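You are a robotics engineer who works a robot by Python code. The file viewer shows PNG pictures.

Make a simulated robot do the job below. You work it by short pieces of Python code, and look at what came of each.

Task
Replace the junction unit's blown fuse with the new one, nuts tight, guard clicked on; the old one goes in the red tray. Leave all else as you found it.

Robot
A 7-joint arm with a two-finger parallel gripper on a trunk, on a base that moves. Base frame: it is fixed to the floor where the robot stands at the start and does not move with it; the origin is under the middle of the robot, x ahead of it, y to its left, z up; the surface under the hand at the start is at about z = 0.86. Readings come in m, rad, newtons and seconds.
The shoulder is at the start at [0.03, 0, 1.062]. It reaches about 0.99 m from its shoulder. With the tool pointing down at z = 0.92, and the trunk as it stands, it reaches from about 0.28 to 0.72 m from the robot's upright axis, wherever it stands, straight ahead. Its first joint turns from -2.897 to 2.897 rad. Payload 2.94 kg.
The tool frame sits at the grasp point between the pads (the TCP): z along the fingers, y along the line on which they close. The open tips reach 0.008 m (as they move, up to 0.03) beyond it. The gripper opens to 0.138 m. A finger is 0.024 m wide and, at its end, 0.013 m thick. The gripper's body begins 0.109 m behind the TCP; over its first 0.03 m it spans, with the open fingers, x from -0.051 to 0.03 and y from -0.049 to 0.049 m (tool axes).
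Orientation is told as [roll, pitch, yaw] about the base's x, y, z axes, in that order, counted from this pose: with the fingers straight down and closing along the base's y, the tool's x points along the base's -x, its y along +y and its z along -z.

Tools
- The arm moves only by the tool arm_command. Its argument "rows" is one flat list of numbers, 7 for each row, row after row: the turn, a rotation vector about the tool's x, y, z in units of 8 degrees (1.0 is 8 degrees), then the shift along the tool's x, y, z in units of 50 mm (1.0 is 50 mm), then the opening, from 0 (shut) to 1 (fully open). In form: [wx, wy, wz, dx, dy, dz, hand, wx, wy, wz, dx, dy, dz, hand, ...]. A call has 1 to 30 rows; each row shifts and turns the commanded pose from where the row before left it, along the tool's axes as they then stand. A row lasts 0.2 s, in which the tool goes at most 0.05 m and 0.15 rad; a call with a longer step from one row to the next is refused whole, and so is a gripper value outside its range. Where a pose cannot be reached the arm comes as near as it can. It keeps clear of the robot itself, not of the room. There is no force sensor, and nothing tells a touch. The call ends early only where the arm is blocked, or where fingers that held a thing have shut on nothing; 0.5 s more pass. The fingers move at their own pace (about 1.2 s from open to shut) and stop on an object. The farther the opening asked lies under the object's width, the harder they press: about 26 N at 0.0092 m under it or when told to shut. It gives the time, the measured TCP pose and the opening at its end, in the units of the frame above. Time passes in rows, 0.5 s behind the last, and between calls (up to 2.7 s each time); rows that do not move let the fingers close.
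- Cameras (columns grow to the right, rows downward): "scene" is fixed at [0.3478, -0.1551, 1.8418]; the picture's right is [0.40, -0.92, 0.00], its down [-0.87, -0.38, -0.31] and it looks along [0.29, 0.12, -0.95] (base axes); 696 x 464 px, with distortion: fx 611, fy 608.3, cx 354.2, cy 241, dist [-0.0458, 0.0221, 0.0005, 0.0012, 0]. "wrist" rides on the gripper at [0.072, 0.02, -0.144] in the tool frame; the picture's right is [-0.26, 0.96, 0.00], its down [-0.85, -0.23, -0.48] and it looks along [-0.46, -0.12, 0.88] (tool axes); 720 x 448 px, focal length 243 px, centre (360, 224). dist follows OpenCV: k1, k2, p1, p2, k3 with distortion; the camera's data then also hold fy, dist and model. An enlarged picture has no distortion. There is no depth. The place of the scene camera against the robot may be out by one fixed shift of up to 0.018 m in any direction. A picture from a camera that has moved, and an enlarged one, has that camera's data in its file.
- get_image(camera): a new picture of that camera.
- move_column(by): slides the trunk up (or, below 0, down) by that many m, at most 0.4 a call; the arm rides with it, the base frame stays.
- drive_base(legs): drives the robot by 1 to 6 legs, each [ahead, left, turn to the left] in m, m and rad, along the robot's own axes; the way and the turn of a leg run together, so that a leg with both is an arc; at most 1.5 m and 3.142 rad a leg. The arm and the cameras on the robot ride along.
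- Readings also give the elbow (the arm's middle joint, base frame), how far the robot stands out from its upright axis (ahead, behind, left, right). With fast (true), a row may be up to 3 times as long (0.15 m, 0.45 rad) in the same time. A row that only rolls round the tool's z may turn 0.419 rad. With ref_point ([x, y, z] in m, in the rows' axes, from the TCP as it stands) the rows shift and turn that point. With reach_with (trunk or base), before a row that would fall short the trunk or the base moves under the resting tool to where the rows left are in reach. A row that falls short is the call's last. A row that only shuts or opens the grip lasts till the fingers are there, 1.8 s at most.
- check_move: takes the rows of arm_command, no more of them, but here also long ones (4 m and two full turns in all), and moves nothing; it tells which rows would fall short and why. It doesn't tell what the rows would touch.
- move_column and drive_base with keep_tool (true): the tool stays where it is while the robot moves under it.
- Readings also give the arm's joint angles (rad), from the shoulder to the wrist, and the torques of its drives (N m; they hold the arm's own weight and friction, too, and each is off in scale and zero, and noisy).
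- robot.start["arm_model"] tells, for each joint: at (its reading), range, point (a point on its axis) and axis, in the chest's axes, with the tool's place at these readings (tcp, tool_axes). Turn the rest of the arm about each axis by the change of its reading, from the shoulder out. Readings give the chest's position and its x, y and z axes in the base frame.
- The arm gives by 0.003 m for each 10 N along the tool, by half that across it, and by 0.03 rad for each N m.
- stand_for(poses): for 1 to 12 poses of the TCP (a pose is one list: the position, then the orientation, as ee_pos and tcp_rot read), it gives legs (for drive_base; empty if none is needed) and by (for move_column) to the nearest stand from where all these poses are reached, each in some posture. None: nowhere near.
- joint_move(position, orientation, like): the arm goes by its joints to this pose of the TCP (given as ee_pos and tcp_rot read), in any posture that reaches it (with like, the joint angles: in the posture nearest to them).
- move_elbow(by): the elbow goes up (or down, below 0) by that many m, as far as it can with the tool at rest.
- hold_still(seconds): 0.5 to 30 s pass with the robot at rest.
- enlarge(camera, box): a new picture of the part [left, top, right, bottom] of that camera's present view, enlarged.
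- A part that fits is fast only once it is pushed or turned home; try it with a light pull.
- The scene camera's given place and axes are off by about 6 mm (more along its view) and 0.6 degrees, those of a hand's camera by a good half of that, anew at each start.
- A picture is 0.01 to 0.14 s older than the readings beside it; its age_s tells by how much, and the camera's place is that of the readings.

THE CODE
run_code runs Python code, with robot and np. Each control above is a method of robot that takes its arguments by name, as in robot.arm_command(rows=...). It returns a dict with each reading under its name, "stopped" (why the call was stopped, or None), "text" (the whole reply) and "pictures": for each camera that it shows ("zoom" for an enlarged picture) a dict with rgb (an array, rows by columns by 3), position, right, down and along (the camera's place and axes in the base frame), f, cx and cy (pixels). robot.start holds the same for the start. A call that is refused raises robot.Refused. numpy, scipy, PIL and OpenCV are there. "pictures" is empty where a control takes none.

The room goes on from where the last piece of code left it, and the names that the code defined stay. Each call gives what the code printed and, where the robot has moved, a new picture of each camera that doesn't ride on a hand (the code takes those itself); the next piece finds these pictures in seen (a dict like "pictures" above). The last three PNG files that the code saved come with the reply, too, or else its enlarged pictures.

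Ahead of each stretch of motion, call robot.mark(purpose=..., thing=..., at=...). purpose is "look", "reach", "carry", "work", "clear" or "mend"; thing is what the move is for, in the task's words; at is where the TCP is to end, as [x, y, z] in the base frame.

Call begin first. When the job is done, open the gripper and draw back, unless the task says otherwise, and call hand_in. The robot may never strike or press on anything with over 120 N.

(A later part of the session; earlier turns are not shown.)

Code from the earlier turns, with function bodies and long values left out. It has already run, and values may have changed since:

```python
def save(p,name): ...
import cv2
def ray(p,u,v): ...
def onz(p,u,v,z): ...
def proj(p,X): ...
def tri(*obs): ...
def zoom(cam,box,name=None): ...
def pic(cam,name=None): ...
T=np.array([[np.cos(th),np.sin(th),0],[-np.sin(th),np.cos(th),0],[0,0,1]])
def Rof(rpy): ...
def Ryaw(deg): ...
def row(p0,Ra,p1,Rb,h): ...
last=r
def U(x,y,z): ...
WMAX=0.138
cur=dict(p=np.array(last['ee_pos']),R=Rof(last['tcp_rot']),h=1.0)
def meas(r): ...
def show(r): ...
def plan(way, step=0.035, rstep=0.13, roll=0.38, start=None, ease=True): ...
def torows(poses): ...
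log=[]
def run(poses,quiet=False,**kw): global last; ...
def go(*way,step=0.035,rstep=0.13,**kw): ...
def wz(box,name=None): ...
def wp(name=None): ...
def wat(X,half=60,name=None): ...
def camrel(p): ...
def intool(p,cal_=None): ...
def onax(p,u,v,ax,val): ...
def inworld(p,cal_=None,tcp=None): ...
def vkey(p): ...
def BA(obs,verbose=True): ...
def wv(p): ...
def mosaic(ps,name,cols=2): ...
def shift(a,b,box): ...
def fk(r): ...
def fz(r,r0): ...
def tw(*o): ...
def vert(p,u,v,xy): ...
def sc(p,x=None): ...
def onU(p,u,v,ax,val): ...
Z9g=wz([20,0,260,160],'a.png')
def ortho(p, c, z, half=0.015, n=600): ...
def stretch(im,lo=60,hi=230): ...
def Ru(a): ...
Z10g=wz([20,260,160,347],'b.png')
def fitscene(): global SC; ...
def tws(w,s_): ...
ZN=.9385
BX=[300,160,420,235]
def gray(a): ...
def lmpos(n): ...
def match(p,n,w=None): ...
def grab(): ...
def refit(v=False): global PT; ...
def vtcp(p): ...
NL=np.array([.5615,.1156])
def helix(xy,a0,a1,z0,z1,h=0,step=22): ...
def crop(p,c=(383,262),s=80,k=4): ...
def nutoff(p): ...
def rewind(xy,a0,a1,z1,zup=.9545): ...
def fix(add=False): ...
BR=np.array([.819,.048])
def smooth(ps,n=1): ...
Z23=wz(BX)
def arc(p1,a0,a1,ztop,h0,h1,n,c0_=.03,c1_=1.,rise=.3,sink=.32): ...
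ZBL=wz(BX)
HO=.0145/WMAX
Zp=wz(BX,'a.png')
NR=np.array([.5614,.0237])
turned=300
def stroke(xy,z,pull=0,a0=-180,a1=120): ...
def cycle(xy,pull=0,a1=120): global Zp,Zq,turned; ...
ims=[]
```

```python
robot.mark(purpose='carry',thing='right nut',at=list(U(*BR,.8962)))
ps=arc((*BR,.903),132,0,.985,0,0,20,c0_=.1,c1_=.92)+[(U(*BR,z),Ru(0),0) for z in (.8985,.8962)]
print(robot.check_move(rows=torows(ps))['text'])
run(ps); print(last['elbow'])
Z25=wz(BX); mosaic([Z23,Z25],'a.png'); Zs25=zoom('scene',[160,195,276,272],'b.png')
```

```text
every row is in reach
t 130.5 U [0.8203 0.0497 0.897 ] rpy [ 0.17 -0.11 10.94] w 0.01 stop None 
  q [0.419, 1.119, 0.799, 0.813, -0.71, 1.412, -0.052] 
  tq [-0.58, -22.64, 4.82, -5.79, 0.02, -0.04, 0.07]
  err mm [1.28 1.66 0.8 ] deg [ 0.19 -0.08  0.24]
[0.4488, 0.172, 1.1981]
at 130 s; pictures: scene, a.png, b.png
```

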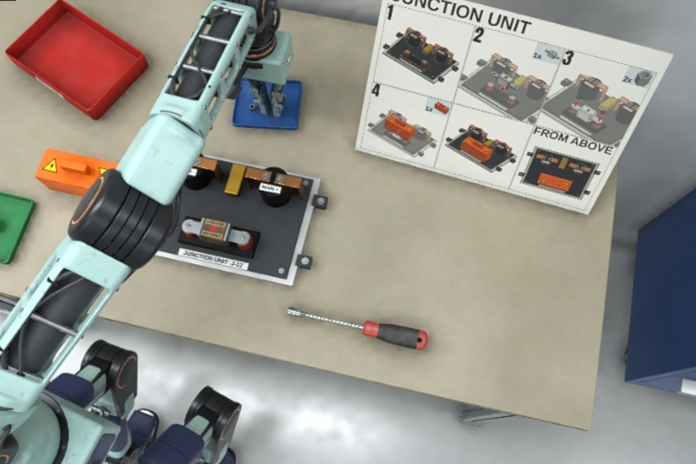

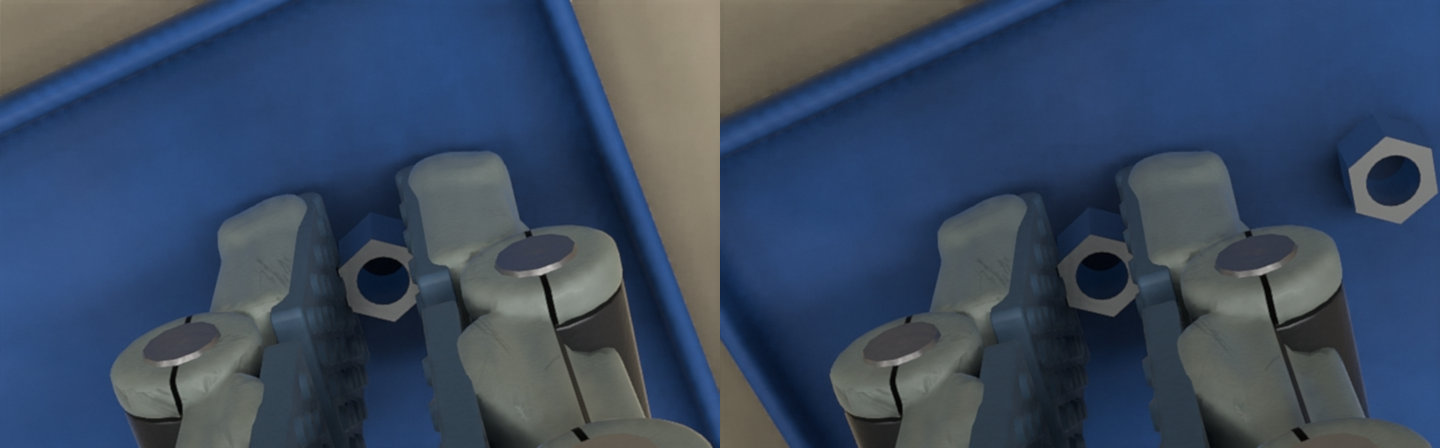

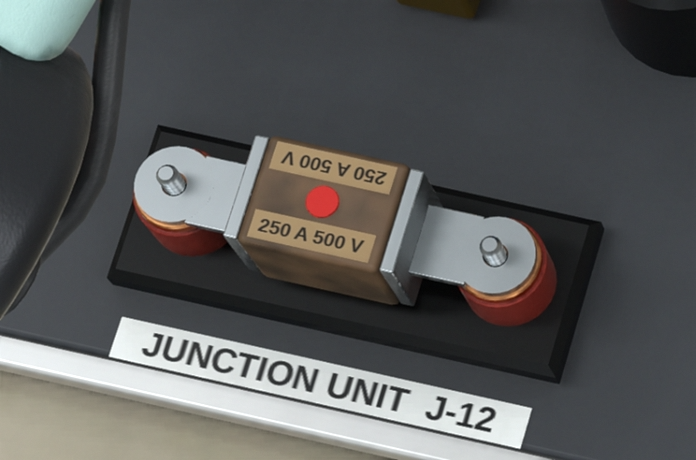

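```python
robot.mark(purpose='clear',thing='right nut',at=list(U(*BR,.985)))
run([(cur['p'].copy(),cur['R'],.018/WMAX)]); BRmeas=meas(last); BRcmd=cur['p'].copy()
ZBR=wz(BX); print(shift(Z25,ZBR,(355,235,405,315)))
FC=np.array([.5615,.0697]); ZF=.9265; HF=.048/WMAX
robot.mark(purpose='reach',thing='blown fuse',at=list(U(*FC,ZF)))
run(arc((*FC,.96),0,-90,.985,.018/WMAX,HF,14,c0_=.08,c1_=.9,rise=.3,sink=.25)); print(last['elbow'])
FB=[270,110,470,235]
Z26=wz(FB,'a.png'); t,R=fix(True); print(T@(t-cur['p'])*1e3)
Zsr=zoom('scene',[0,0,186,124],'b.png'); Zsb2=zoom('scene',[210,65,326,142],'c.png')
```

```text
t 131.0 U [0.8203 0.0497 0.8969] rpy [ 0.06 -0.11 10.94] w 0.0186 stop None 
  q [0.419, 1.119, 0.799, 0.813, -0.71, 1.412, -0.052] 
  tq [-0.72, -22.57, 4.64, -6.06, 0.03, 0.07, 0.05]
  err mm [1.28 1.66 0.7 ] deg [ 0.08 -0.1   0.24]
(array([ 0.4643, -2.9701]), 0.986)
t 134.2 U [0.5613 0.0695 0.9597] rpy [ -0.11  -0.06 -79.3 ] w 0.0481 stop None 
  q [0.918, 0.305, 0.754, 1.943, -0.251, 0.988, 1.34] 
  tq [-0.96, -10.78, 2.02, -7.19, -0.04, -0.02, 0.1]
  err mm [-0.24 -0.2  -0.3 ] deg [-0.08  0.1   0.  ]
[0.2279, 0.1952, 1.399]
vision ['mainM', 'mainP', 'jL', 'jM', 'cFL', 'cFR'] 3.1 [0.5609 0.0696 0.9603] [-0.04  0.1   0.03]
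[-0.5623 -0.0756  0.2808]
at 134 s; pictures: scene, a.png, b.png, c.png
```

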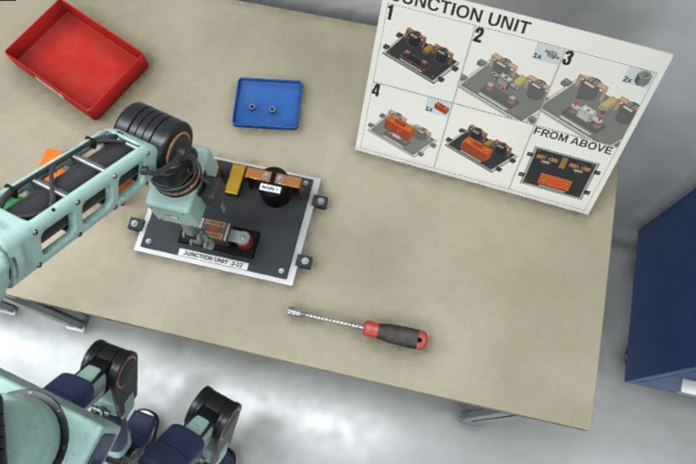

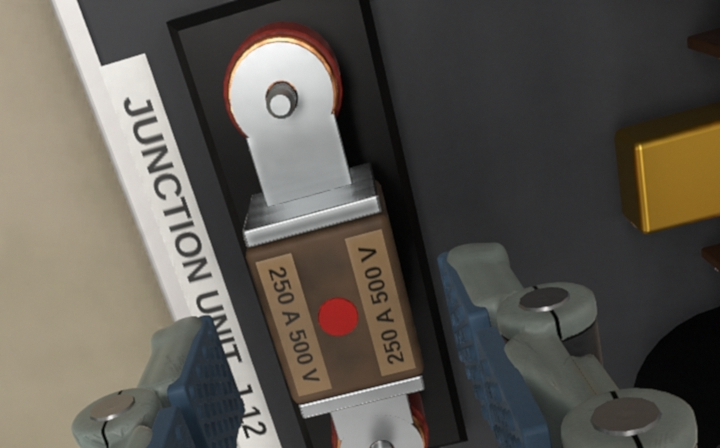

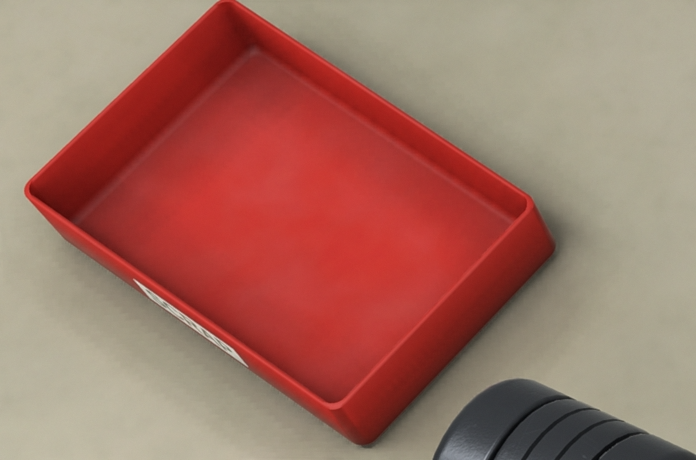

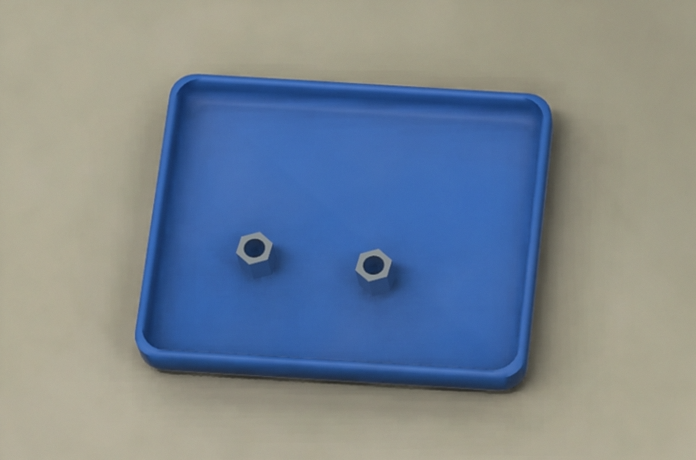

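```python
q=sc(Zsr); b=onz(q,368,447,.8645); print('base corner',T@b,'rim z',vert(q,334,411,b[:2]))
zr=vert(q,334,411,b[:2])[0]
RC=np.array([T@onz(q,*uv,zr) for uv in [(22,189),(226,-4),(534,198),(334,413)]]); print(RC,RC.mean(0))
print('stud L',T@onz(wv(Z26),280.5,104,.9185),'dot',T@onz(wv(Z26),338,316,.925))
cur['p']=(cur['p']+t)/2
run([(U(*FC,z),Ru(-90),HF) for z in (.952,.937,ZF)]+[(U(*FC,ZF),Ru(-90),0)])
FB=[270,120,470,270]
Z27=wz(FB,'a.png'); Z27n=wz([290,115,410,190]); Z27f=wz([320,225,440,300]); mosaic([Z27n,Z27f],'b.png'); tF,RF=fix(True); rB=last
```

```text
base corner [0.7316 0.3576 0.8645] rim z (np.float64(0.90224705376449), np.float64(0.001751747234001255))
[[0.8152 0.5565 0.9022]
 [0.9491 0.4988 0.9022]
 [0.8674 0.3025 0.9022]
 [0.7292 0.3583 0.9022]] [0.8402 0.429  0.9022]
stud L [0.5615 0.1157 0.9185] dot [0.5614 0.0702 0.925 ]
t 135.8 U [0.5617 0.0693 0.9272] rpy [ -0.11  -0.06 -79.18] w 0.0318 stop None 
  q [0.88, 0.36, 0.717, 1.983, -0.3, 0.906, 1.381] 
  tq [-0.81, -11.6, 2.75, -6.64, 0.09, 0.06, 0.03]
  err mm [ 0.24 -0.39  0.7 ] deg [-0.08  0.1   0.12]
vision ['mainM', 'mainP', 'jL', 'jM', 'cFL', 'cFR'] 1.2 [0.5616 0.0696 0.9272] [-0.04  0.09  0.11]
at 136 s; pictures: scene, a.png, b.png
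```

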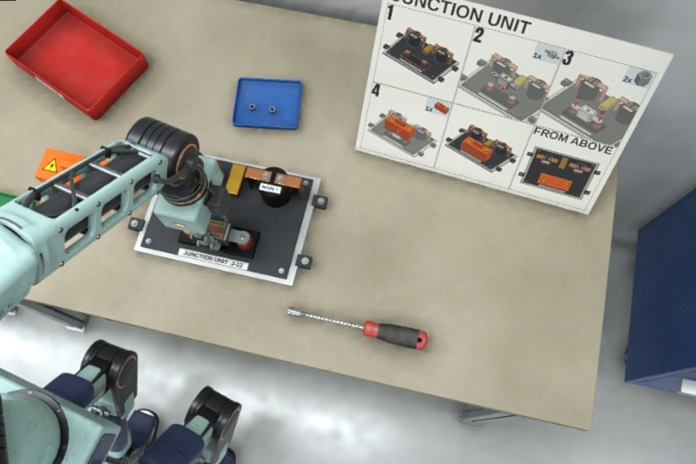

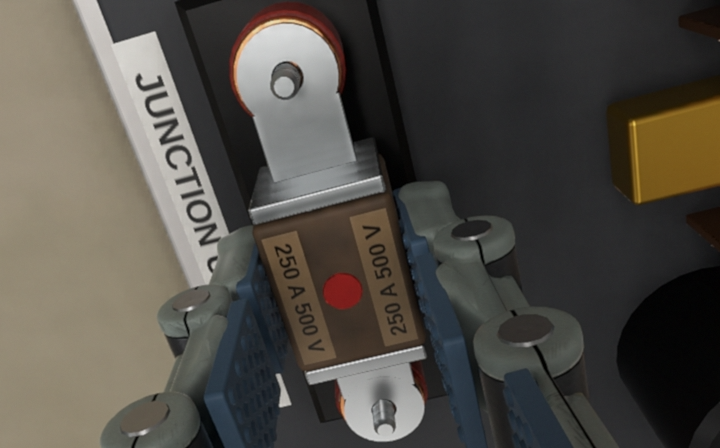

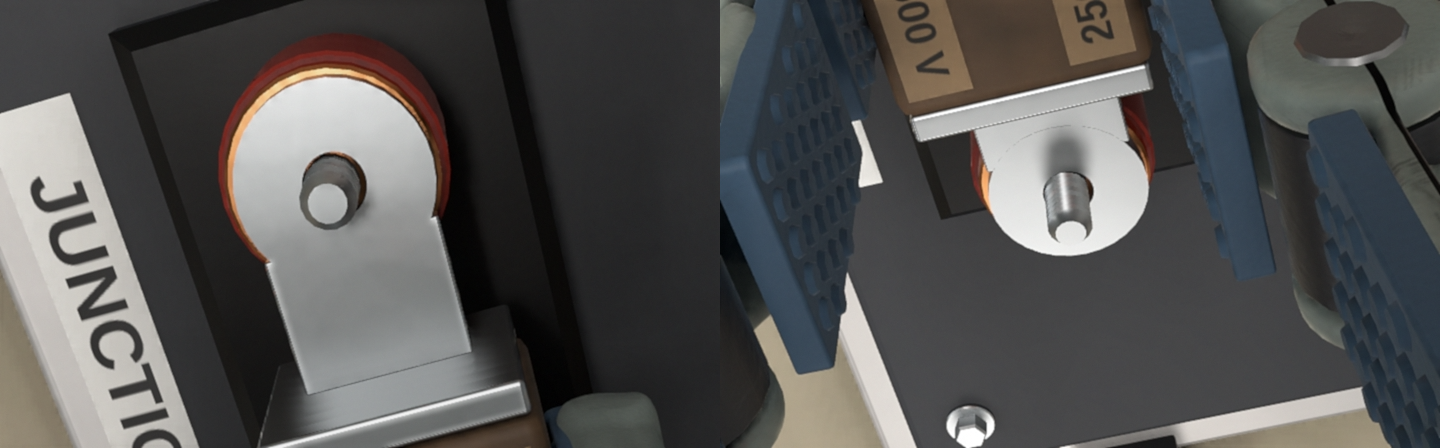

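```python
RT=np.array([.824,.422])
robot.mark(purpose='carry',thing='blown fuse',at=list(U(*RT,.902)))
run([(U(*FC,ZF+d),Ru(-90),0) for d in (.003,.008,.016,.026)]); print(fz(last,rB))
Z28=wz(FB,'a.png'); print('in hand',shift(Z27,Z28,(270,210,415,365)))
```

```text
t 137.0 U [0.5623 0.0701 0.9539] rpy [  0.    -0.06 -79.18] w 0.0318 stop None 
  q [0.895, 0.312, 0.731, 1.95, -0.255, 0.97, 1.34] 
  tq [-0.58, -11.45, 2.41, -7.57, 0.11, 0.1, 0.07]
  err mm [0.8  0.42 1.4 ] deg [-0.06 -0.01  0.12]
[ 1.0656 -1.1843 -0.1884]
in hand (array([-0.0202, -0.0148]), 0.956)
at 137 s; pictures: scene, a.png
```

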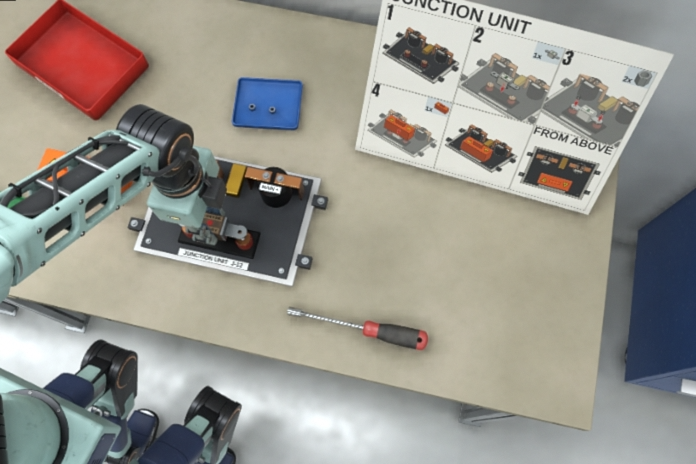

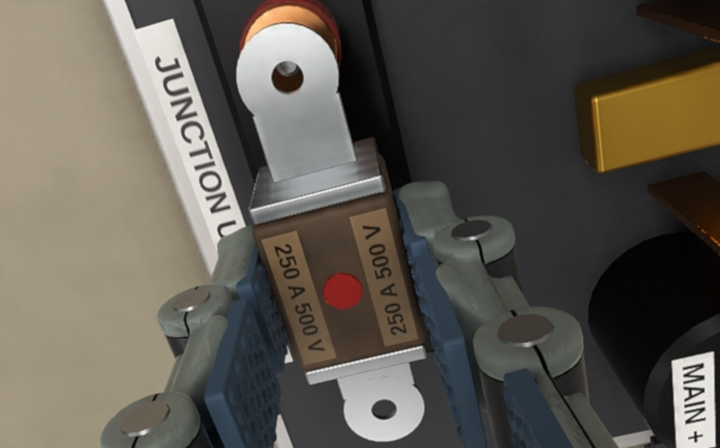

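```python
Z28n=wz([290,115,410,190]); Z28f=wz([320,225,440,300]); t28,R28=fix(True)
ps=arc((*RT,.912),-90,-112,1.0,0,0,20,c0_=.2,c1_=.8,rise=.24,sink=.3)+[(U(*RT,z),Ru(-112),0) for z in (.905,.901)]
for p in ps: print(T@p[0],end=' ')
c=robot.check_move(rows=torows(ps))['text']; print(c)
if 'every row' in c:
    run(ps); W29=wp('a.png'); Z29=wz(FB); print('in hand',shift(Z27,Z29,(270,210,415,365))); Zs29=zoom('scene',[160,195,276,272],'b.png')
```

```text
vision ['mainM', 'mainP', 'jL', 'jM', 'cFL', 'cFR'] 0.3 [0.5621 0.0698 0.9539] [-0.07 -0.    0.13]
[0.5615 0.0697 0.9578] [0.5615 0.0697 0.9704] [0.5628 0.0714 0.985 ] [0.5703 0.0815 0.9965] [0.5835 0.0992 1.    ] [0.6015 0.1234 1.    ] [0.6233 0.1526 1.    ] [0.6477 0.1854 1.    ] [0.6739 0.2206 1.    ] [0.7008 0.2567 1.    ] [0.7274 0.2924 1.    ] [0.7527 0.3263 1.    ] [0.7757 0.3572 1.    ] [0.7953 0.3835 1.    ] [0.8106 0.404  0.9935] [0.8205 0.4173 0.9772] [0.824 0.422 0.956] [0.824  0.422  0.9348] [0.824  0.422  0.9185] [0.824 0.422 0.912] [0.824 0.422 0.905] [0.824 0.422 0.901] every row is in reach
t 141.7 U [0.8244 0.4206 0.9023] rpy [   0.11    0.29 -101.01] w 0.0318 stop None 
  q [-0.201, 1.028, 0.574, 0.878, -0.497, 1.34, 2.41] 
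  tq [-1.25, -22.88, 3.59, -7.84, 0.09, 0.08, 0.02]
  err mm [ 0.43 -1.36  1.3 ] deg [ 0.26 -0.17  0.29]
in hand (array([0.3461, 0.7027]), 0.799)
at 142 s; pictures: scene, a.png, b.png
```

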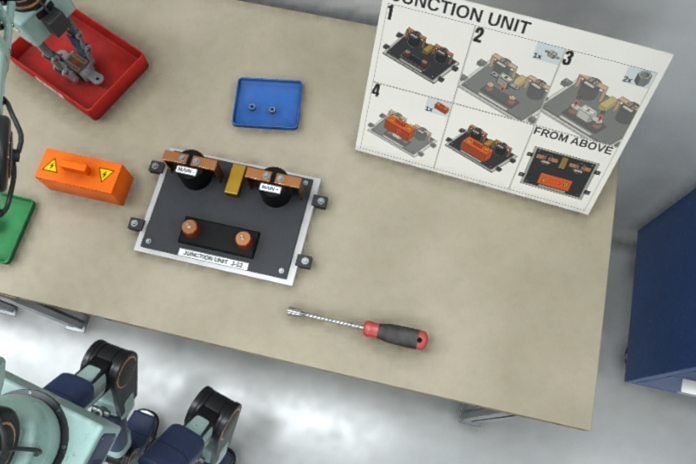

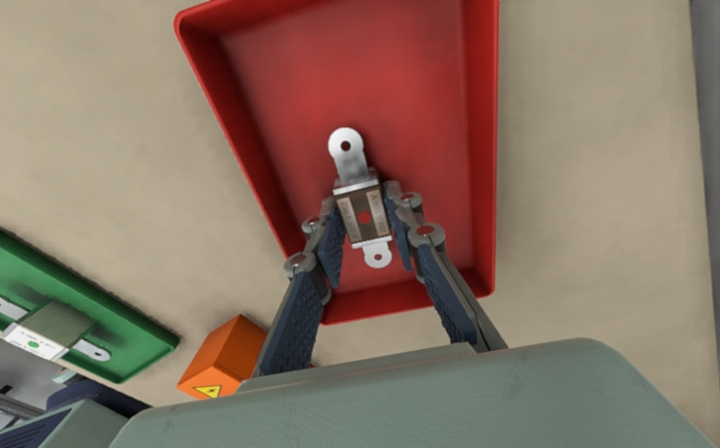

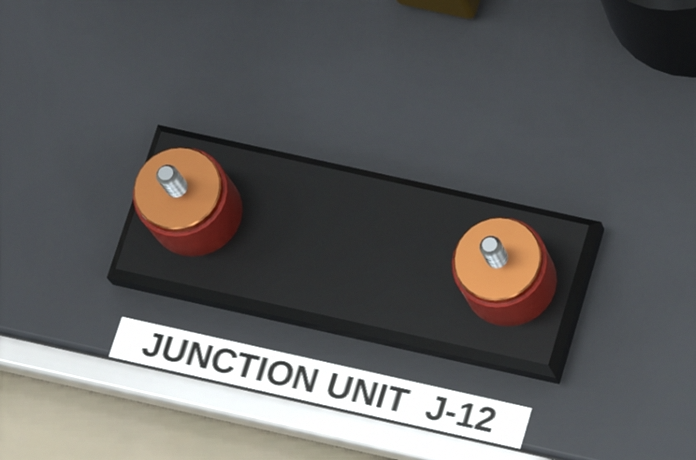

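```python
Z29g=wz([0,285,130,366],'a.png')
print('hole',tw((Z9g,286,149),(Z10g,465,205),(W29,98,353)))
print('dot',tw((Z10g,242,289),(W29,34,344)))
```

```text
hole (array([0.4979, 0.4545, 0.8826]), [0.0009, 0.0007, 0.0005])
dot (array([0.4982, 0.5003, 0.8979]), [0.0003, 0.0003])
at 142 s; pictures: a.png
```

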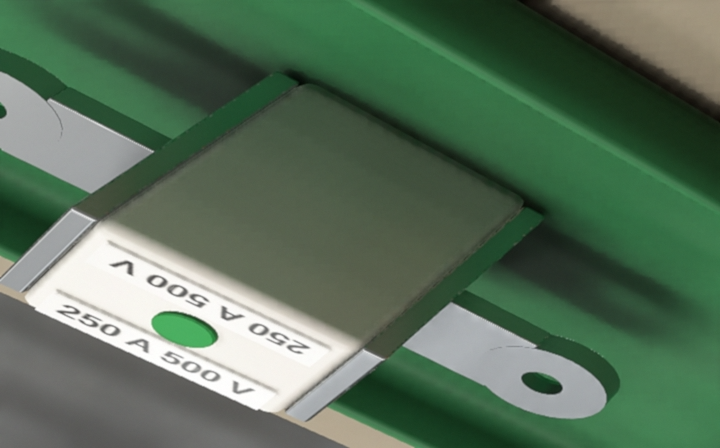

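```python
robot.mark(purpose='clear',thing='blown fuse',at=list(U(*RT,.99)))
run([(U(*RT,.8998),Ru(-112),0),(U(*RT,.8998),Ru(-112),HF)])
Z30=wz(FB)
NF=np.array([.498,.5003])
robot.mark(purpose='reach',thing='new fuse',at=list(U(*NF,.9)))
ps=arc((*NF,.938),-112,-90,.995,HF,HF,18,c0_=.2,c1_=.8,rise=.33,sink=.28)
c=robot.check_move(rows=torows(ps))['text']; print(c)
if 'every row' in c:
    run(ps); Z31=wz(FB); Z31w=wz([260,100,480,260]); mosaic([Z30,Z31w],'a.png'); W31=wp('b.png')
```

```text
t 142.3 U [0.8233 0.4214 0.9007] rpy [  -0.29   -0.11 -101.01] w 0.0484 stop None 
  q [-0.206, 1.04, 0.571, 0.859, -0.496, 1.356, 2.405] 
  tq [-0.73, -22.75, 3.73, -6.67, 0.01, -0.06, 0.1]
  err mm [-0.65 -0.64  0.9 ] deg [-0.06  0.3   0.29]
every row is in reach
t 146.4 U [0.499  0.4993 0.9385] rpy [ -0.34  -0.11 -79.47] w 0.0484 stop None 
  q [-0.054, 0.316, 0.901, 2.049, -0.307, 0.922, 2.508] 
  tq [-0.99, -10.41, 2.75, -6.33, 0.1, -0.08, 0.08]
  err mm [ 0.99 -0.96  0.5 ] deg [-0.18  0.32 -0.17]
at 146 s; pictures: scene, a.png, b.png
```

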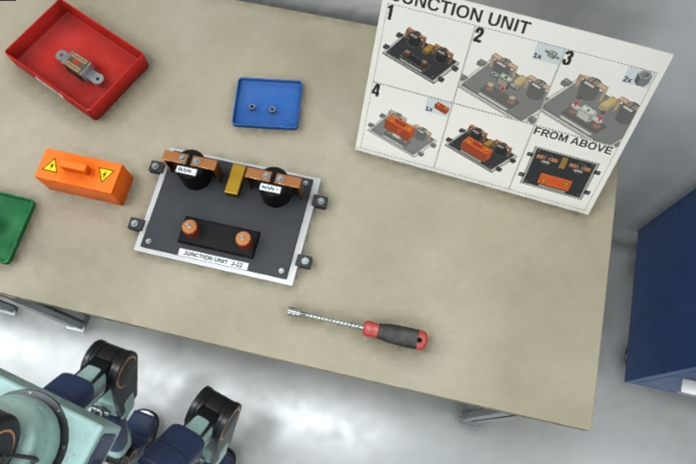

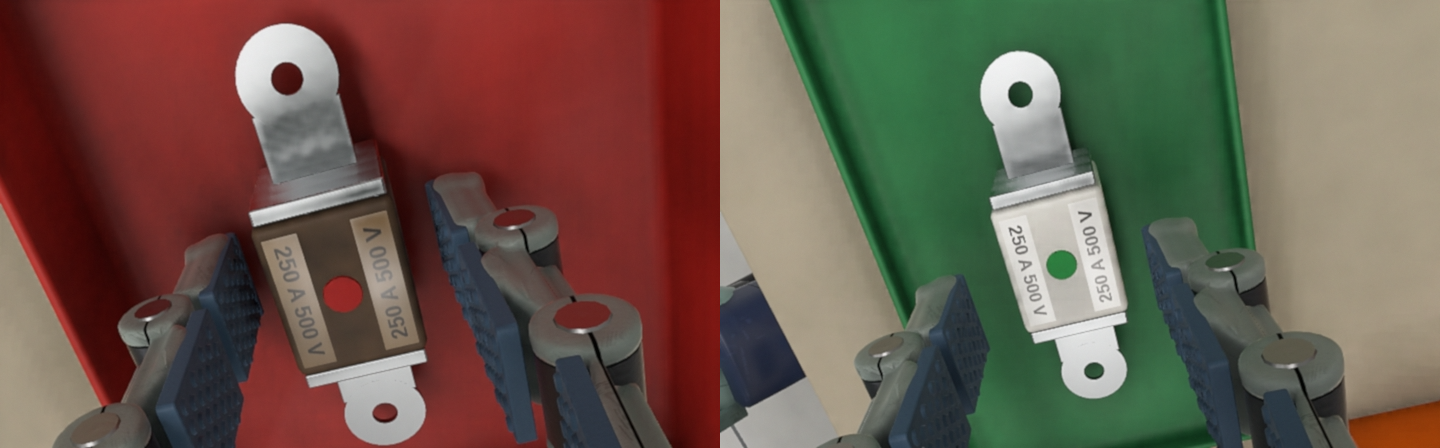

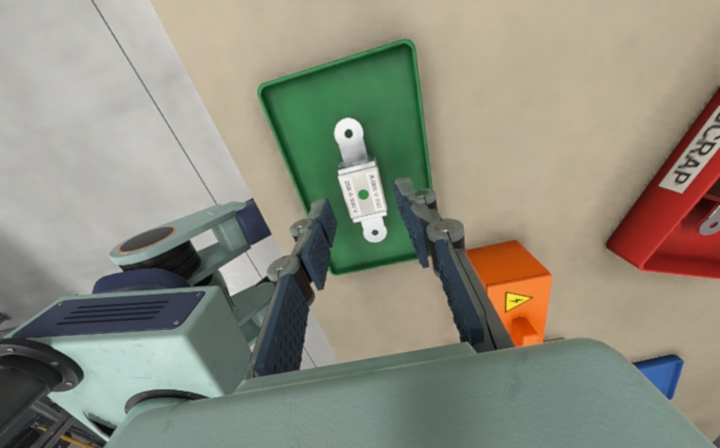

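```python
def blob(p,u,v,r=25):
    u,v=int(u),int(v); a=p['rgb'][v-r:v+r+1,u-r:u+r+1].min(2).astype('float32'); k=6
    a=cv2.resize(a,None,fx=k,fy=k,interpolation=cv2.INTER_CUBIC); c=a[r*k+3,r*k+3]; thr=(c+np.percentile(a,70))/2
    m=((a<thr) if c<thr else (a>thr)).astype('uint8'); n,L=cv2.connectedComponents(m); m=(L==L[r*k+3,r*k+3]).astype('uint8')
    cs,_=cv2.findContours(m,cv2.RETR_EXTERNAL,cv2.CHAIN_APPROX_NONE); (x,y),(w,h_),an=cv2.fitEllipse(cv2.convexHull(max(cs,key=len)))
    return u-r+(x+.5)/k-.5,v-r+(y+.5)/k-.5,w/k,h_/k
b1=blob(Z31w,300,94); b2=blob(Z31w,374,371,18); print(b1,b2)
for z in (.882,.8835,.885):
    h1=T@onz(wv(Z31w),*b1[:2],z); h2=T@onz(wv(Z31w),*b2[:2],z); print(z,h1,h2,np.linalg.norm(h1-h2),(h1+h2)/2,np.degrees(np.arctan2(*(h1-h2)[1::-1])))
o1=blob(Z29,287,77); o2=blob(Z29,384,409,20); print(o1,o2)
for z in (.0165,.0175,.0185):
    a=onax(intool(Z29),*o1[:2],2,z); b=onax(intool(Z29),*o2[:2],2,z); print(a,b,np.linalg.norm(a-b))
```

```text
(299.9618199666341, 94.17557271321614, 24.594988505045574, 26.219807942708332) (373.6614583333333, 370.56407674153644, 17.13009770711263, 20.017620086669922)
0.882 [0.4999 0.5469 0.882 ] [0.4984 0.4542 0.882 ] 0.09264325234025389 [0.4991 0.5005 0.882 ] 89.07302394356245
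0.8835 [0.5    0.5471 0.8835] [0.4985 0.4551 0.8835] 0.09194902262935994 [0.4992 0.5011 0.8835] 89.07302394356242
0.885 [0.5001 0.5473 0.885 ] [0.4986 0.456  0.885 ] 0.09125479291846628 [0.4994 0.5016 0.885 ] 89.07302394356243
(287.06519826253253, 77.39192199707031, 31.509379069010418, 32.960225423177086) (383.6638997395833, 409.1969223022461, 20.08553187052409, 24.969098409016926)
[0.0462 0.0001 0.0165] [-0.0446  0.0001  0.0165] 0.09079646460744188
[0.046  0.     0.0175] [-0.0453 -0.      0.0175] 0.09136245921900027
[ 0.0459 -0.0001  0.0185] [-0.0461 -0.0001  0.0185] 0.09192845383055864
at 146 s; pictures: none, as the robot has not moved
```

```python
off_before=meas(last)[0]-cur['p']; cur['p']=meas(last)[0].copy()
NF=np.array([.4992,.5011])
run([(U(*NF,z),Ru(-90.8),HF) for z in (.93,.913,.9013)]+[(U(*NF,.9013),Ru(-90.8),0)])
Z32=wz(FB); mosaic([Z29,Z32],'a.png')
```

```text
t 148.0 U [0.4985 0.5013 0.9021] rpy [ -0.34  -0.17 -79.93] w 0.0319 stop None 
  q [-0.124, 0.384, 0.836, 2.087, -0.382, 0.834, 2.585] 
  tq [-0.3, -11.22, 3.04, -5.68, 0.14, -0.06, 0.01]
  err mm [-0.67  0.15  0.8 ] deg [-0.23  0.31  0.17]
at 148 s; pictures: scene, a.png
```

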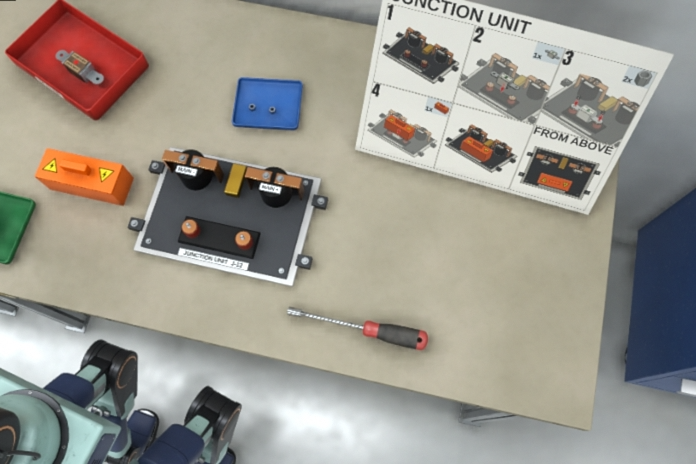

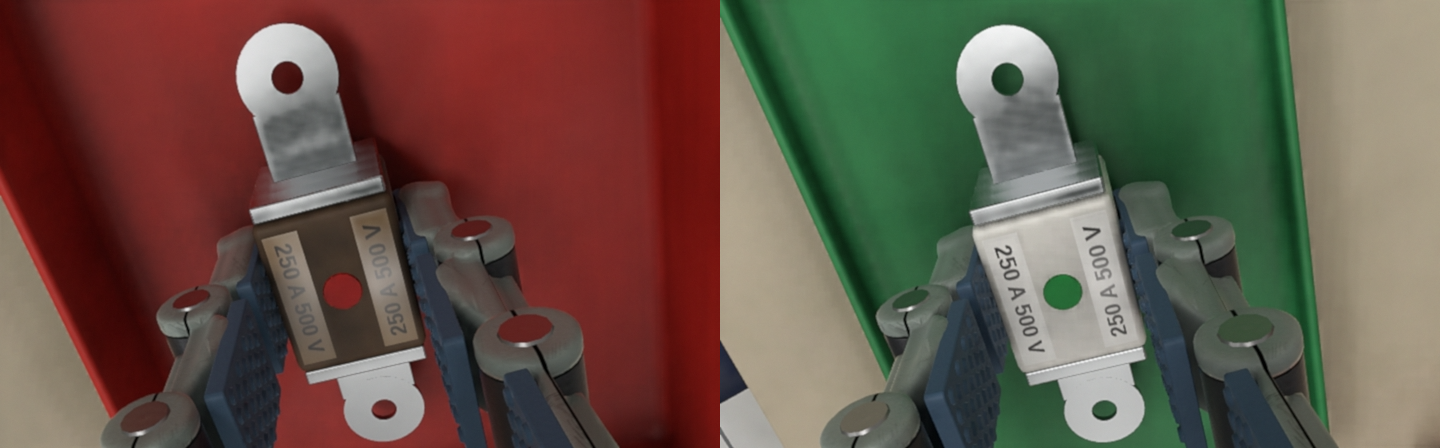

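```python
robot.mark(purpose='carry',thing='new fuse',at=list(U(*FC,.927)))
ps=arc((*FC,.945),-90.8,-90,.985,0,0,17,c0_=.2,c1_=.8,rise=.3,sink=.28)
c=robot.check_move(rows=torows(ps))['text']; print(c)
run(ps); Z33=wz(FB); t,R=fix(True); print(T@(t-cur['p'])*1e3)
Z33n=wz([290,115,410,190]); Z33f=wz([320,225,440,300]); mosaic([Z33n,Z33f],'a.png'); zoom('scene',[160,195,276,272],'b.png')
o1=blob(Z33,287,78); o2=blob(Z33,384,409,20); print(o1,o2)
a=onax(intool(Z33),*o1[:2],2,.0182); b=onax(intool(Z33),*o2[:2],2,.0182); print(T@(t+R@a),T@(t+R@b))
```

```text
every row is in reach
Traceback (most recent call last):
  File "code62", line 4, in <module>
    run(ps); Z33=wz(FB); t,R=fix(True); print(T@(t-cur['p'])*1e3)
    ~~~^^^^
  File "code10", line 30, in run
    r=robot.arm_command(rows=torows(poses),**kw); last=r; log.append(r)
Refused: row 8 steps farther than a row can; nothing moved
at 148 s; pictures: scene
```

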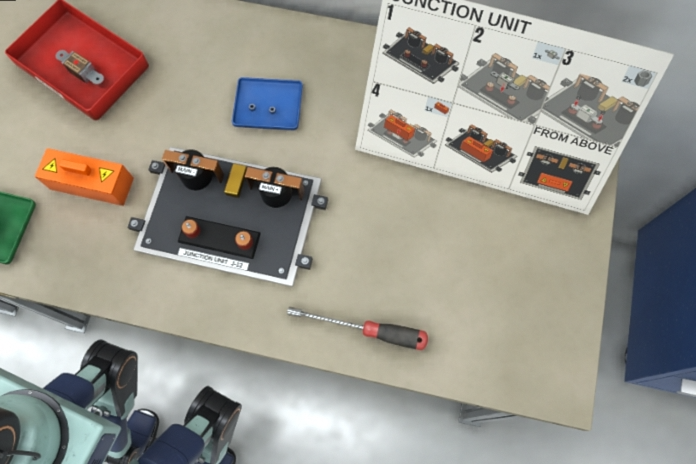

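```python
ps=arc((*FC,.946),-90.8,-90,.985,0,0,20,c0_=.2,c1_=.8,rise=.28,sink=.26)
run(ps); Z33=wz(FB); t,R=fix(True); print(T@(t-cur['p'])*1e3)
Z33n=wz([290,115,410,190]); Z33f=wz([320,225,440,300]); mosaic([Z33n,Z33f],'a.png'); zoom('scene',[160,195,276,272],'b.png')
o1=blob(Z32,287,78); o2=blob(Z32,384,409,20); print(o1,o2,shift(Z32,Z33,(270,210,415,365)))
ha=onax(intool(Z33),*o1[:2],2,.0182); hb=onax(intool(Z33),*o2[:2],2,.0182); print(T@(t+R@ha),T@(t+R@hb))
```

```text
t 152.3 U [0.5626 0.0716 0.9467] rpy [  0.11  -0.11 -79.35] w 0.0319 stop None 
  q [0.703, 0.286, 0.503, 1.962, -0.173, 0.934, 1.272] 
  tq [-0.83, -13.32, 1.82, -6.98, 0.04, -0.03, 0.04]
  err mm [1.07 1.89 0.7 ] deg [-0.09 -0.13 -0.05]
vision ['mainM', 'mainP', 'jL', 'jM', 'cFL', 'cFR'] 1.6 [0.5622 0.0709 0.9463] [-0.09 -0.09  0.  ]
[0.6886 1.1568 0.2826]
(293.01033274332684, 85.15737915039062, 34.39349619547526, 51.44834899902344) (383.9539502461751, 409.99359130859375, 20.109134674072266, 24.903729756673176) (array([ 0.0534, -0.0562]), 0.95)
[0.5629 0.1148 0.928 ] [0.5621 0.0247 0.9282]
at 152 s; pictures: scene, a.png, b.png
```

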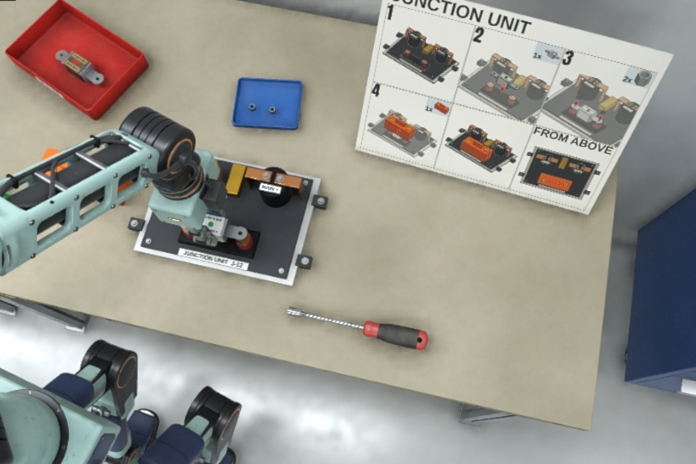

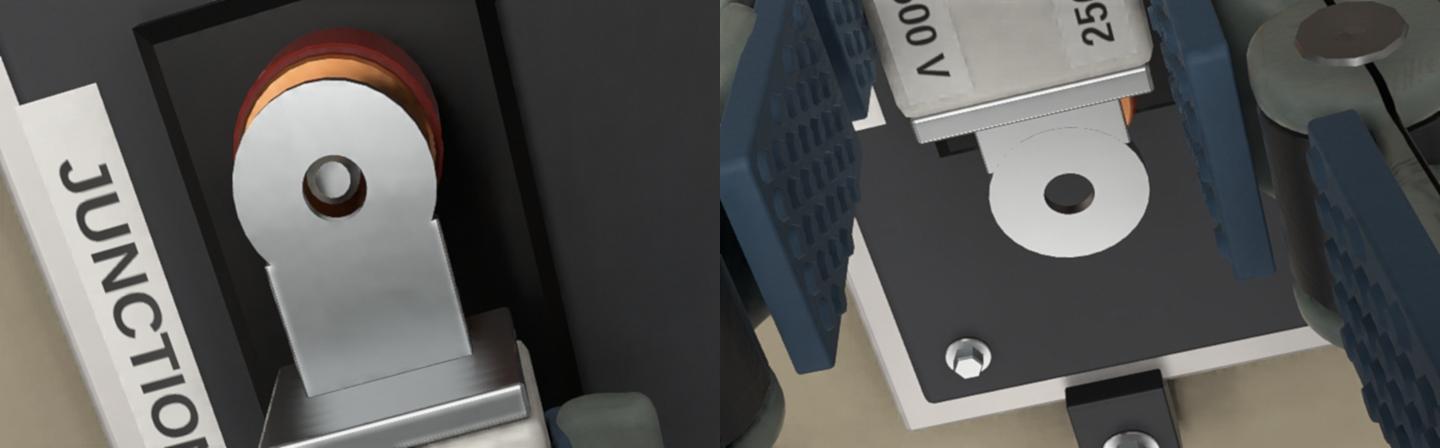

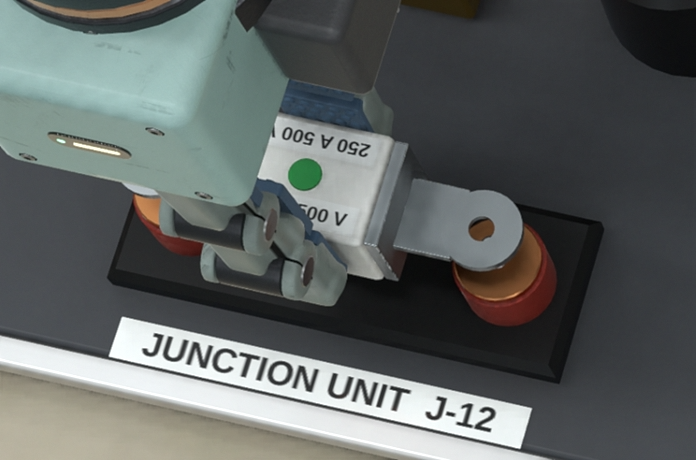

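```python
ha=onax(intool(Z33n),335,187,2,.0182); print('hole',T@(t+R@ha),'stud',T@onz(wv(Z33n),332.5,181,.9185),ha,hb)
mid=T@(R@(ha+hb)/2); FT=(NL+NR)/2-mid[:2]; print(FT)
cur['p']=t.copy()
run([(U(*FT,z),Ru(-90),0) for z in (.943,.940)])
t,R=fix(True); print(T@(t-cur['p'])*1e3, T@(t+R@ha),T@(t+R@hb))
Z34n=wz([290,115,410,190]); Z34f=wz([320,225,440,300]); mosaic([Z34n,Z34f],'a.png'); zoom('scene',[160,195,276,272],'b.png'); rB=last
```

```text
hole [0.5622 0.1164 0.928 ] stud [0.5612 0.1155 0.9185] [0.0456 0.     0.0182] [-0.0462 -0.0001  0.0182]
[0.5615 0.07  ]
t 153.1 U [0.5623 0.0687 0.9402] rpy [  0.    -0.11 -79.35] w 0.0319 stop None 
  q [0.702, 0.297, 0.497, 1.97, -0.18, 0.916, 1.274] 
  tq [-1.01, -12.93, 1.71, -7.28, 0.08, 0.12, 0.05]
  err mm [ 0.85 -1.26  0.2 ] deg [-0.11 -0.02 -0.05]
vision ['mainM', 'mainP', 'jL', 'jM', 'cFL', 'cFR'] 1.8 [0.5615 0.0695 0.9399] [-0.09  0.01  0.  ]
[-0.0154 -0.4834 -0.1248] [0.5615 0.115  0.9216] [0.5613 0.0233 0.9217]
at 153 s; pictures: scene, a.png, b.png
```

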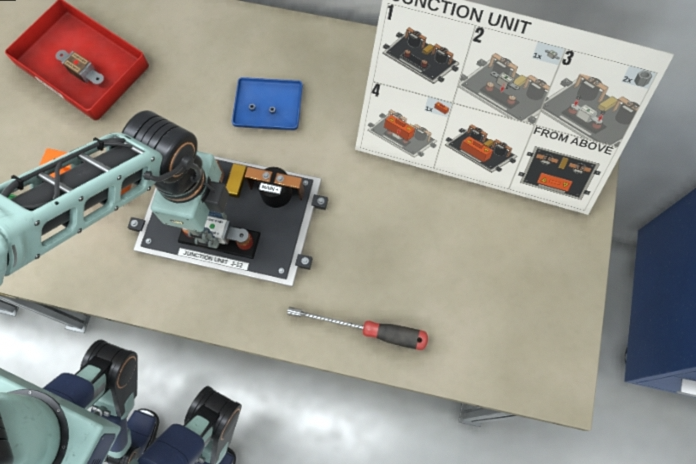

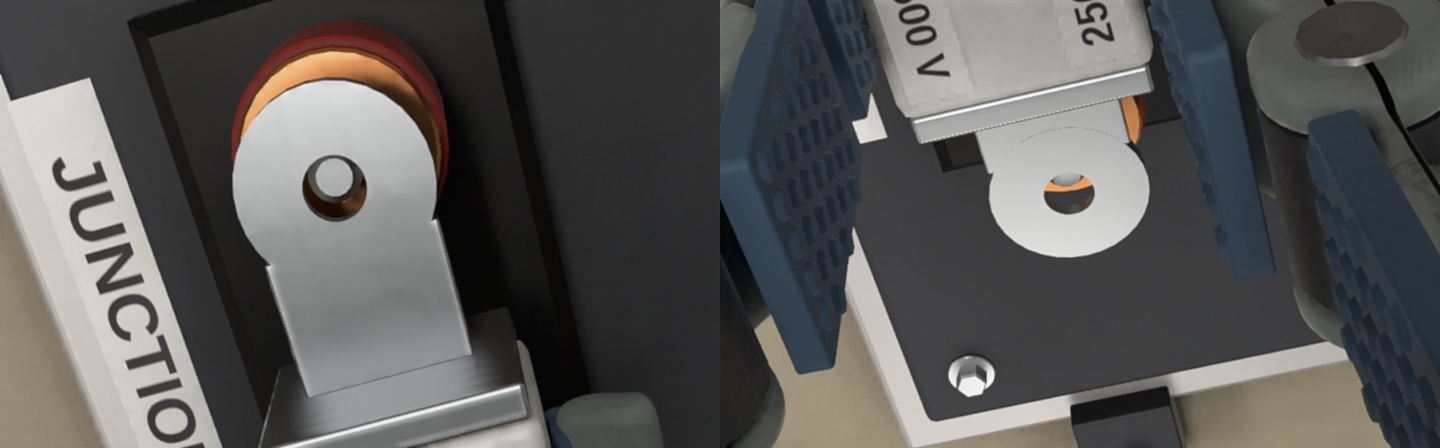

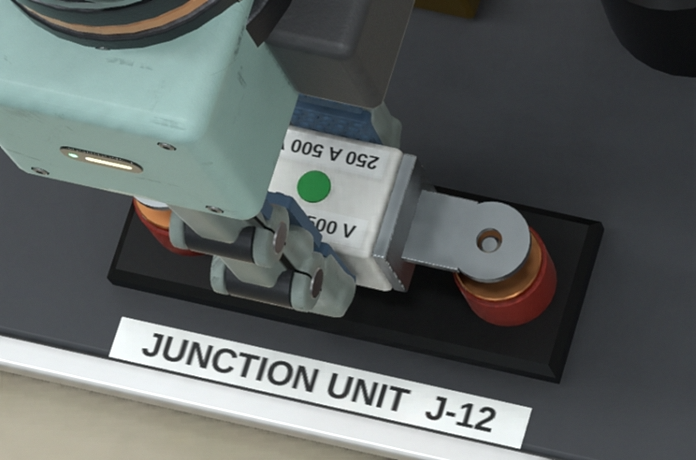

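```python
cur['p']=t.copy()
run([(U(*FT,z),Ru(-90),0) for z in (.9385,.936,.932,.9285,.926)]); print(fz(last,rB))
t,R=fix(); print(T@(t-cur['p'])*1e3)
Z35n=wz([290,115,410,190]); Z35f=wz([320,225,440,300]); mosaic([Z35n,Z35f,Z27n,Z27f],'a.png'); zoom('scene',[160,195,276,272],'b.png')
```

```text
t 154.3 U [0.5601 0.0699 0.9266] rpy [  0.11  -0.11 -79.35] w 0.0319 stop None 
  q [0.693, 0.316, 0.489, 1.986, -0.192, 0.883, 1.286] 
  tq [-1.33, -11.5, 2.14, -5.19, 0.37, 0.08, -0.01]
  err mm [-1.36 -0.03  0.6 ] deg [-0.09 -0.13 -0.05]
[-0.929   1.7482 -3.5387]
vision ['mainM', 'mainP', 'jL', 'jM', 'cFL', 'cFR'] 1.4 [0.5608 0.0696 0.9273] [-0.07 -0.1  -0.01]
[-0.6961 -0.3777  1.2627]
at 154 s; pictures: scene, a.png, b.png
```

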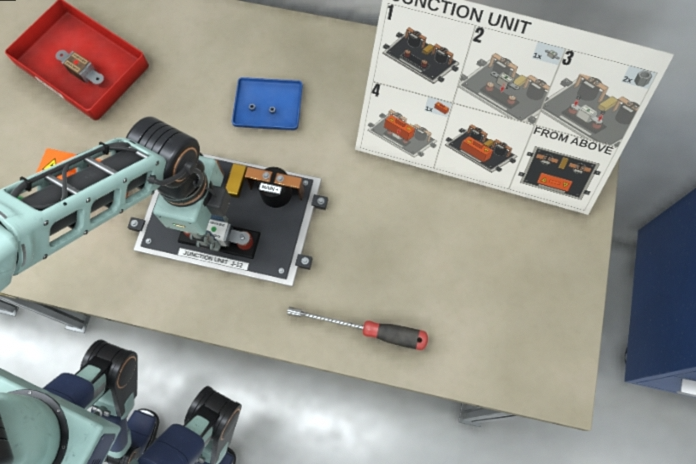

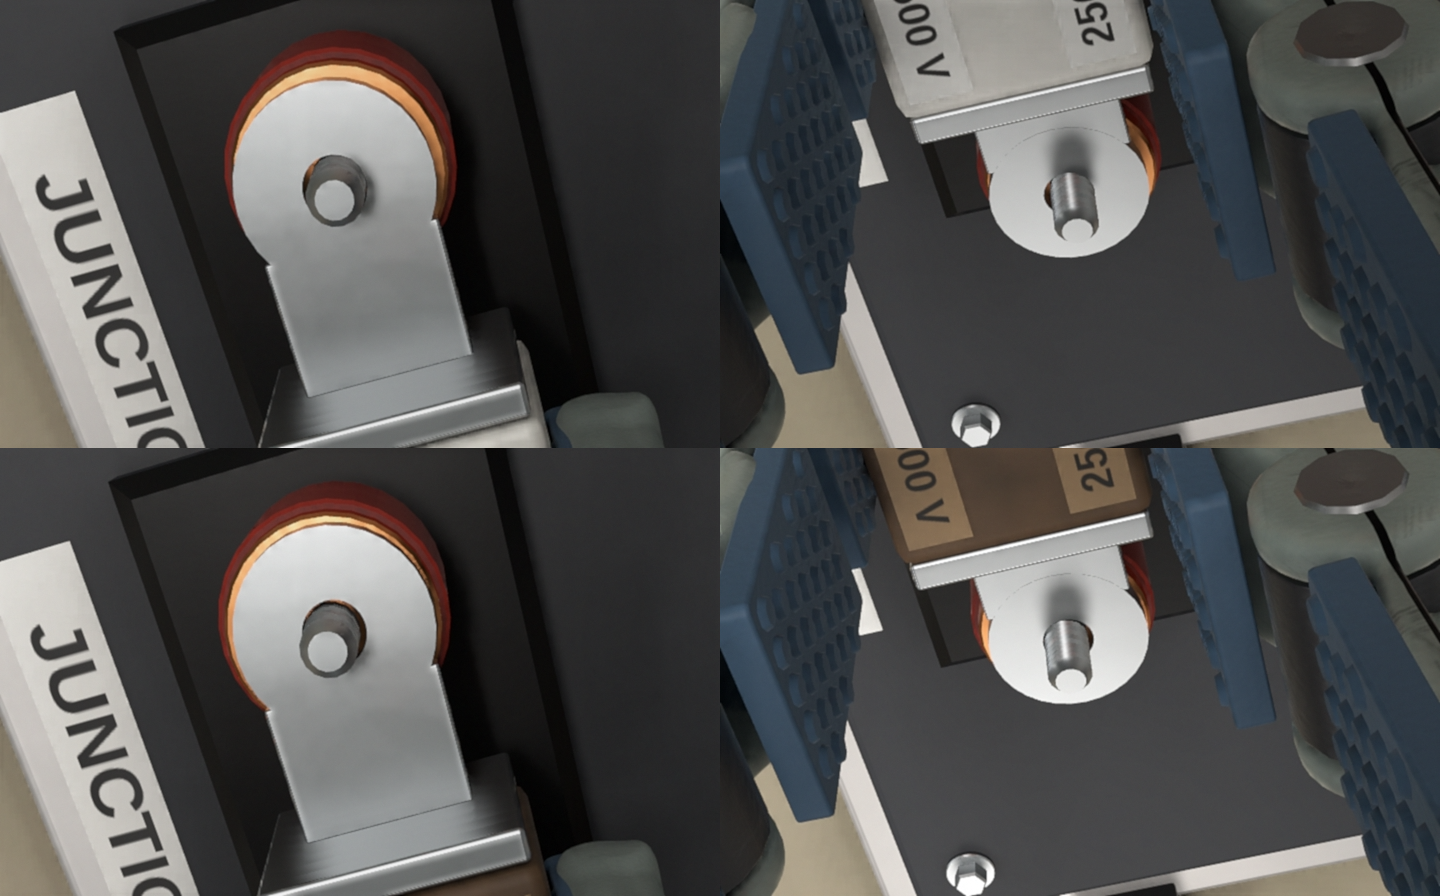

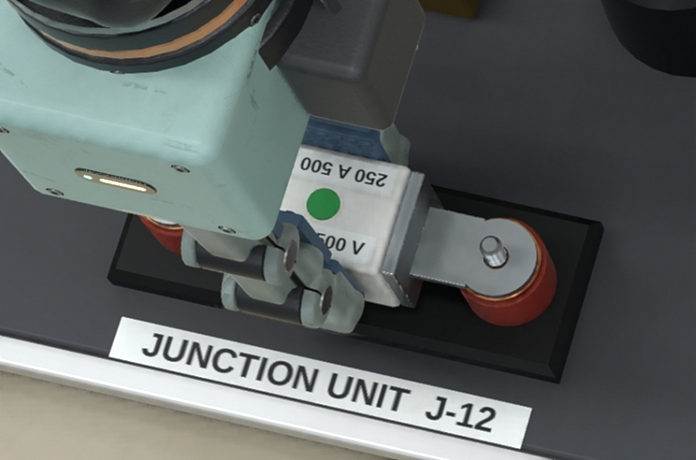

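```python
print(tw((ZBL,384,286),(Z25,673,180)), T@onz(wv(ZBL),384,286,.875),T@onz(wv(Z25),673,180,.875),T@onz(wv(ZBR),383.5,272.5,.875))
print(T@onz(sc(Zsb2),254.5,247.5,.875),T@onz(sc(Zsb2),373.5,264.5,.875))
robot.mark(purpose='clear',thing='new fuse',at=list(U(*FT,.985)))
run([(cur['p'].copy(),cur['R'],HF)])
PL=np.array([.8172,.0865])
robot.mark(purpose='reach',thing='left nut',at=list(U(*PL,.8955)))
ps=arc((*PL,.913),-90,0,.985,HF,.02/WMAX,16,c0_=.2,c1_=.9,rise=.28,sink=.3)
run(ps); print(last['elbow'])
r=robot.move_elbow(by=0.06); last=r; log.append(r); show(r); print(r['elbow'])
Z36=wz(BX,'a.png'); Zs36=zoom('scene',[160,195,276,272],'b.png')
```

```text
(array([0.818, 0.087, 0.874]), [0.0001, 0.0001]) [0.8176 0.0872 0.875 ] [0.8174 0.0869 0.875 ] [0.8201 0.0499 0.875 ]
[0.8163 0.0852 0.875 ] [0.8187 0.048  0.875 ]
t 155.1 U [0.5617 0.0699 0.9257] rpy [  0.11  -0.23 -79.35] w 0.0484 stop None 
  q [0.691, 0.319, 0.487, 1.99, -0.195, 0.878, 1.288] 
  tq [-0.73, -12.86, 1.84, -6.34, 0.04, 0.0, 0.07]
  err mm [ 0.17 -0.02 -0.3 ] deg [-0.2  -0.16 -0.05]
t 158.8 U [0.8163 0.0875 0.9128] rpy [ 0.11 -0.06 11.29] w 0.0213 stop None 
  q [0.368, 1.028, 0.705, 0.909, -0.6, 1.37, -0.01] 
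  tq [-0.61, -22.7, 4.39, -6.53, 0.1, -0.06, 0.12]
  err mm [-0.87  0.96 -0.2 ] deg [ 0.12 -0.03  0.59]
[0.4397, 0.1905, 1.2257]
t 160.0 U [0.8167 0.0875 0.9134] rpy [ 0.11 -0.06 11.17] w 0.0213 stop None 
  q [0.213, 0.956, 0.312, 0.908, -0.26, 1.307, -0.152] 
  tq [-0.29, -22.26, 2.34, -7.05, -0.01, 0.01, 0.07]
[0.438, 0.233, 1.2405]
at 160 s; pictures: scene, a.png, b.png
```

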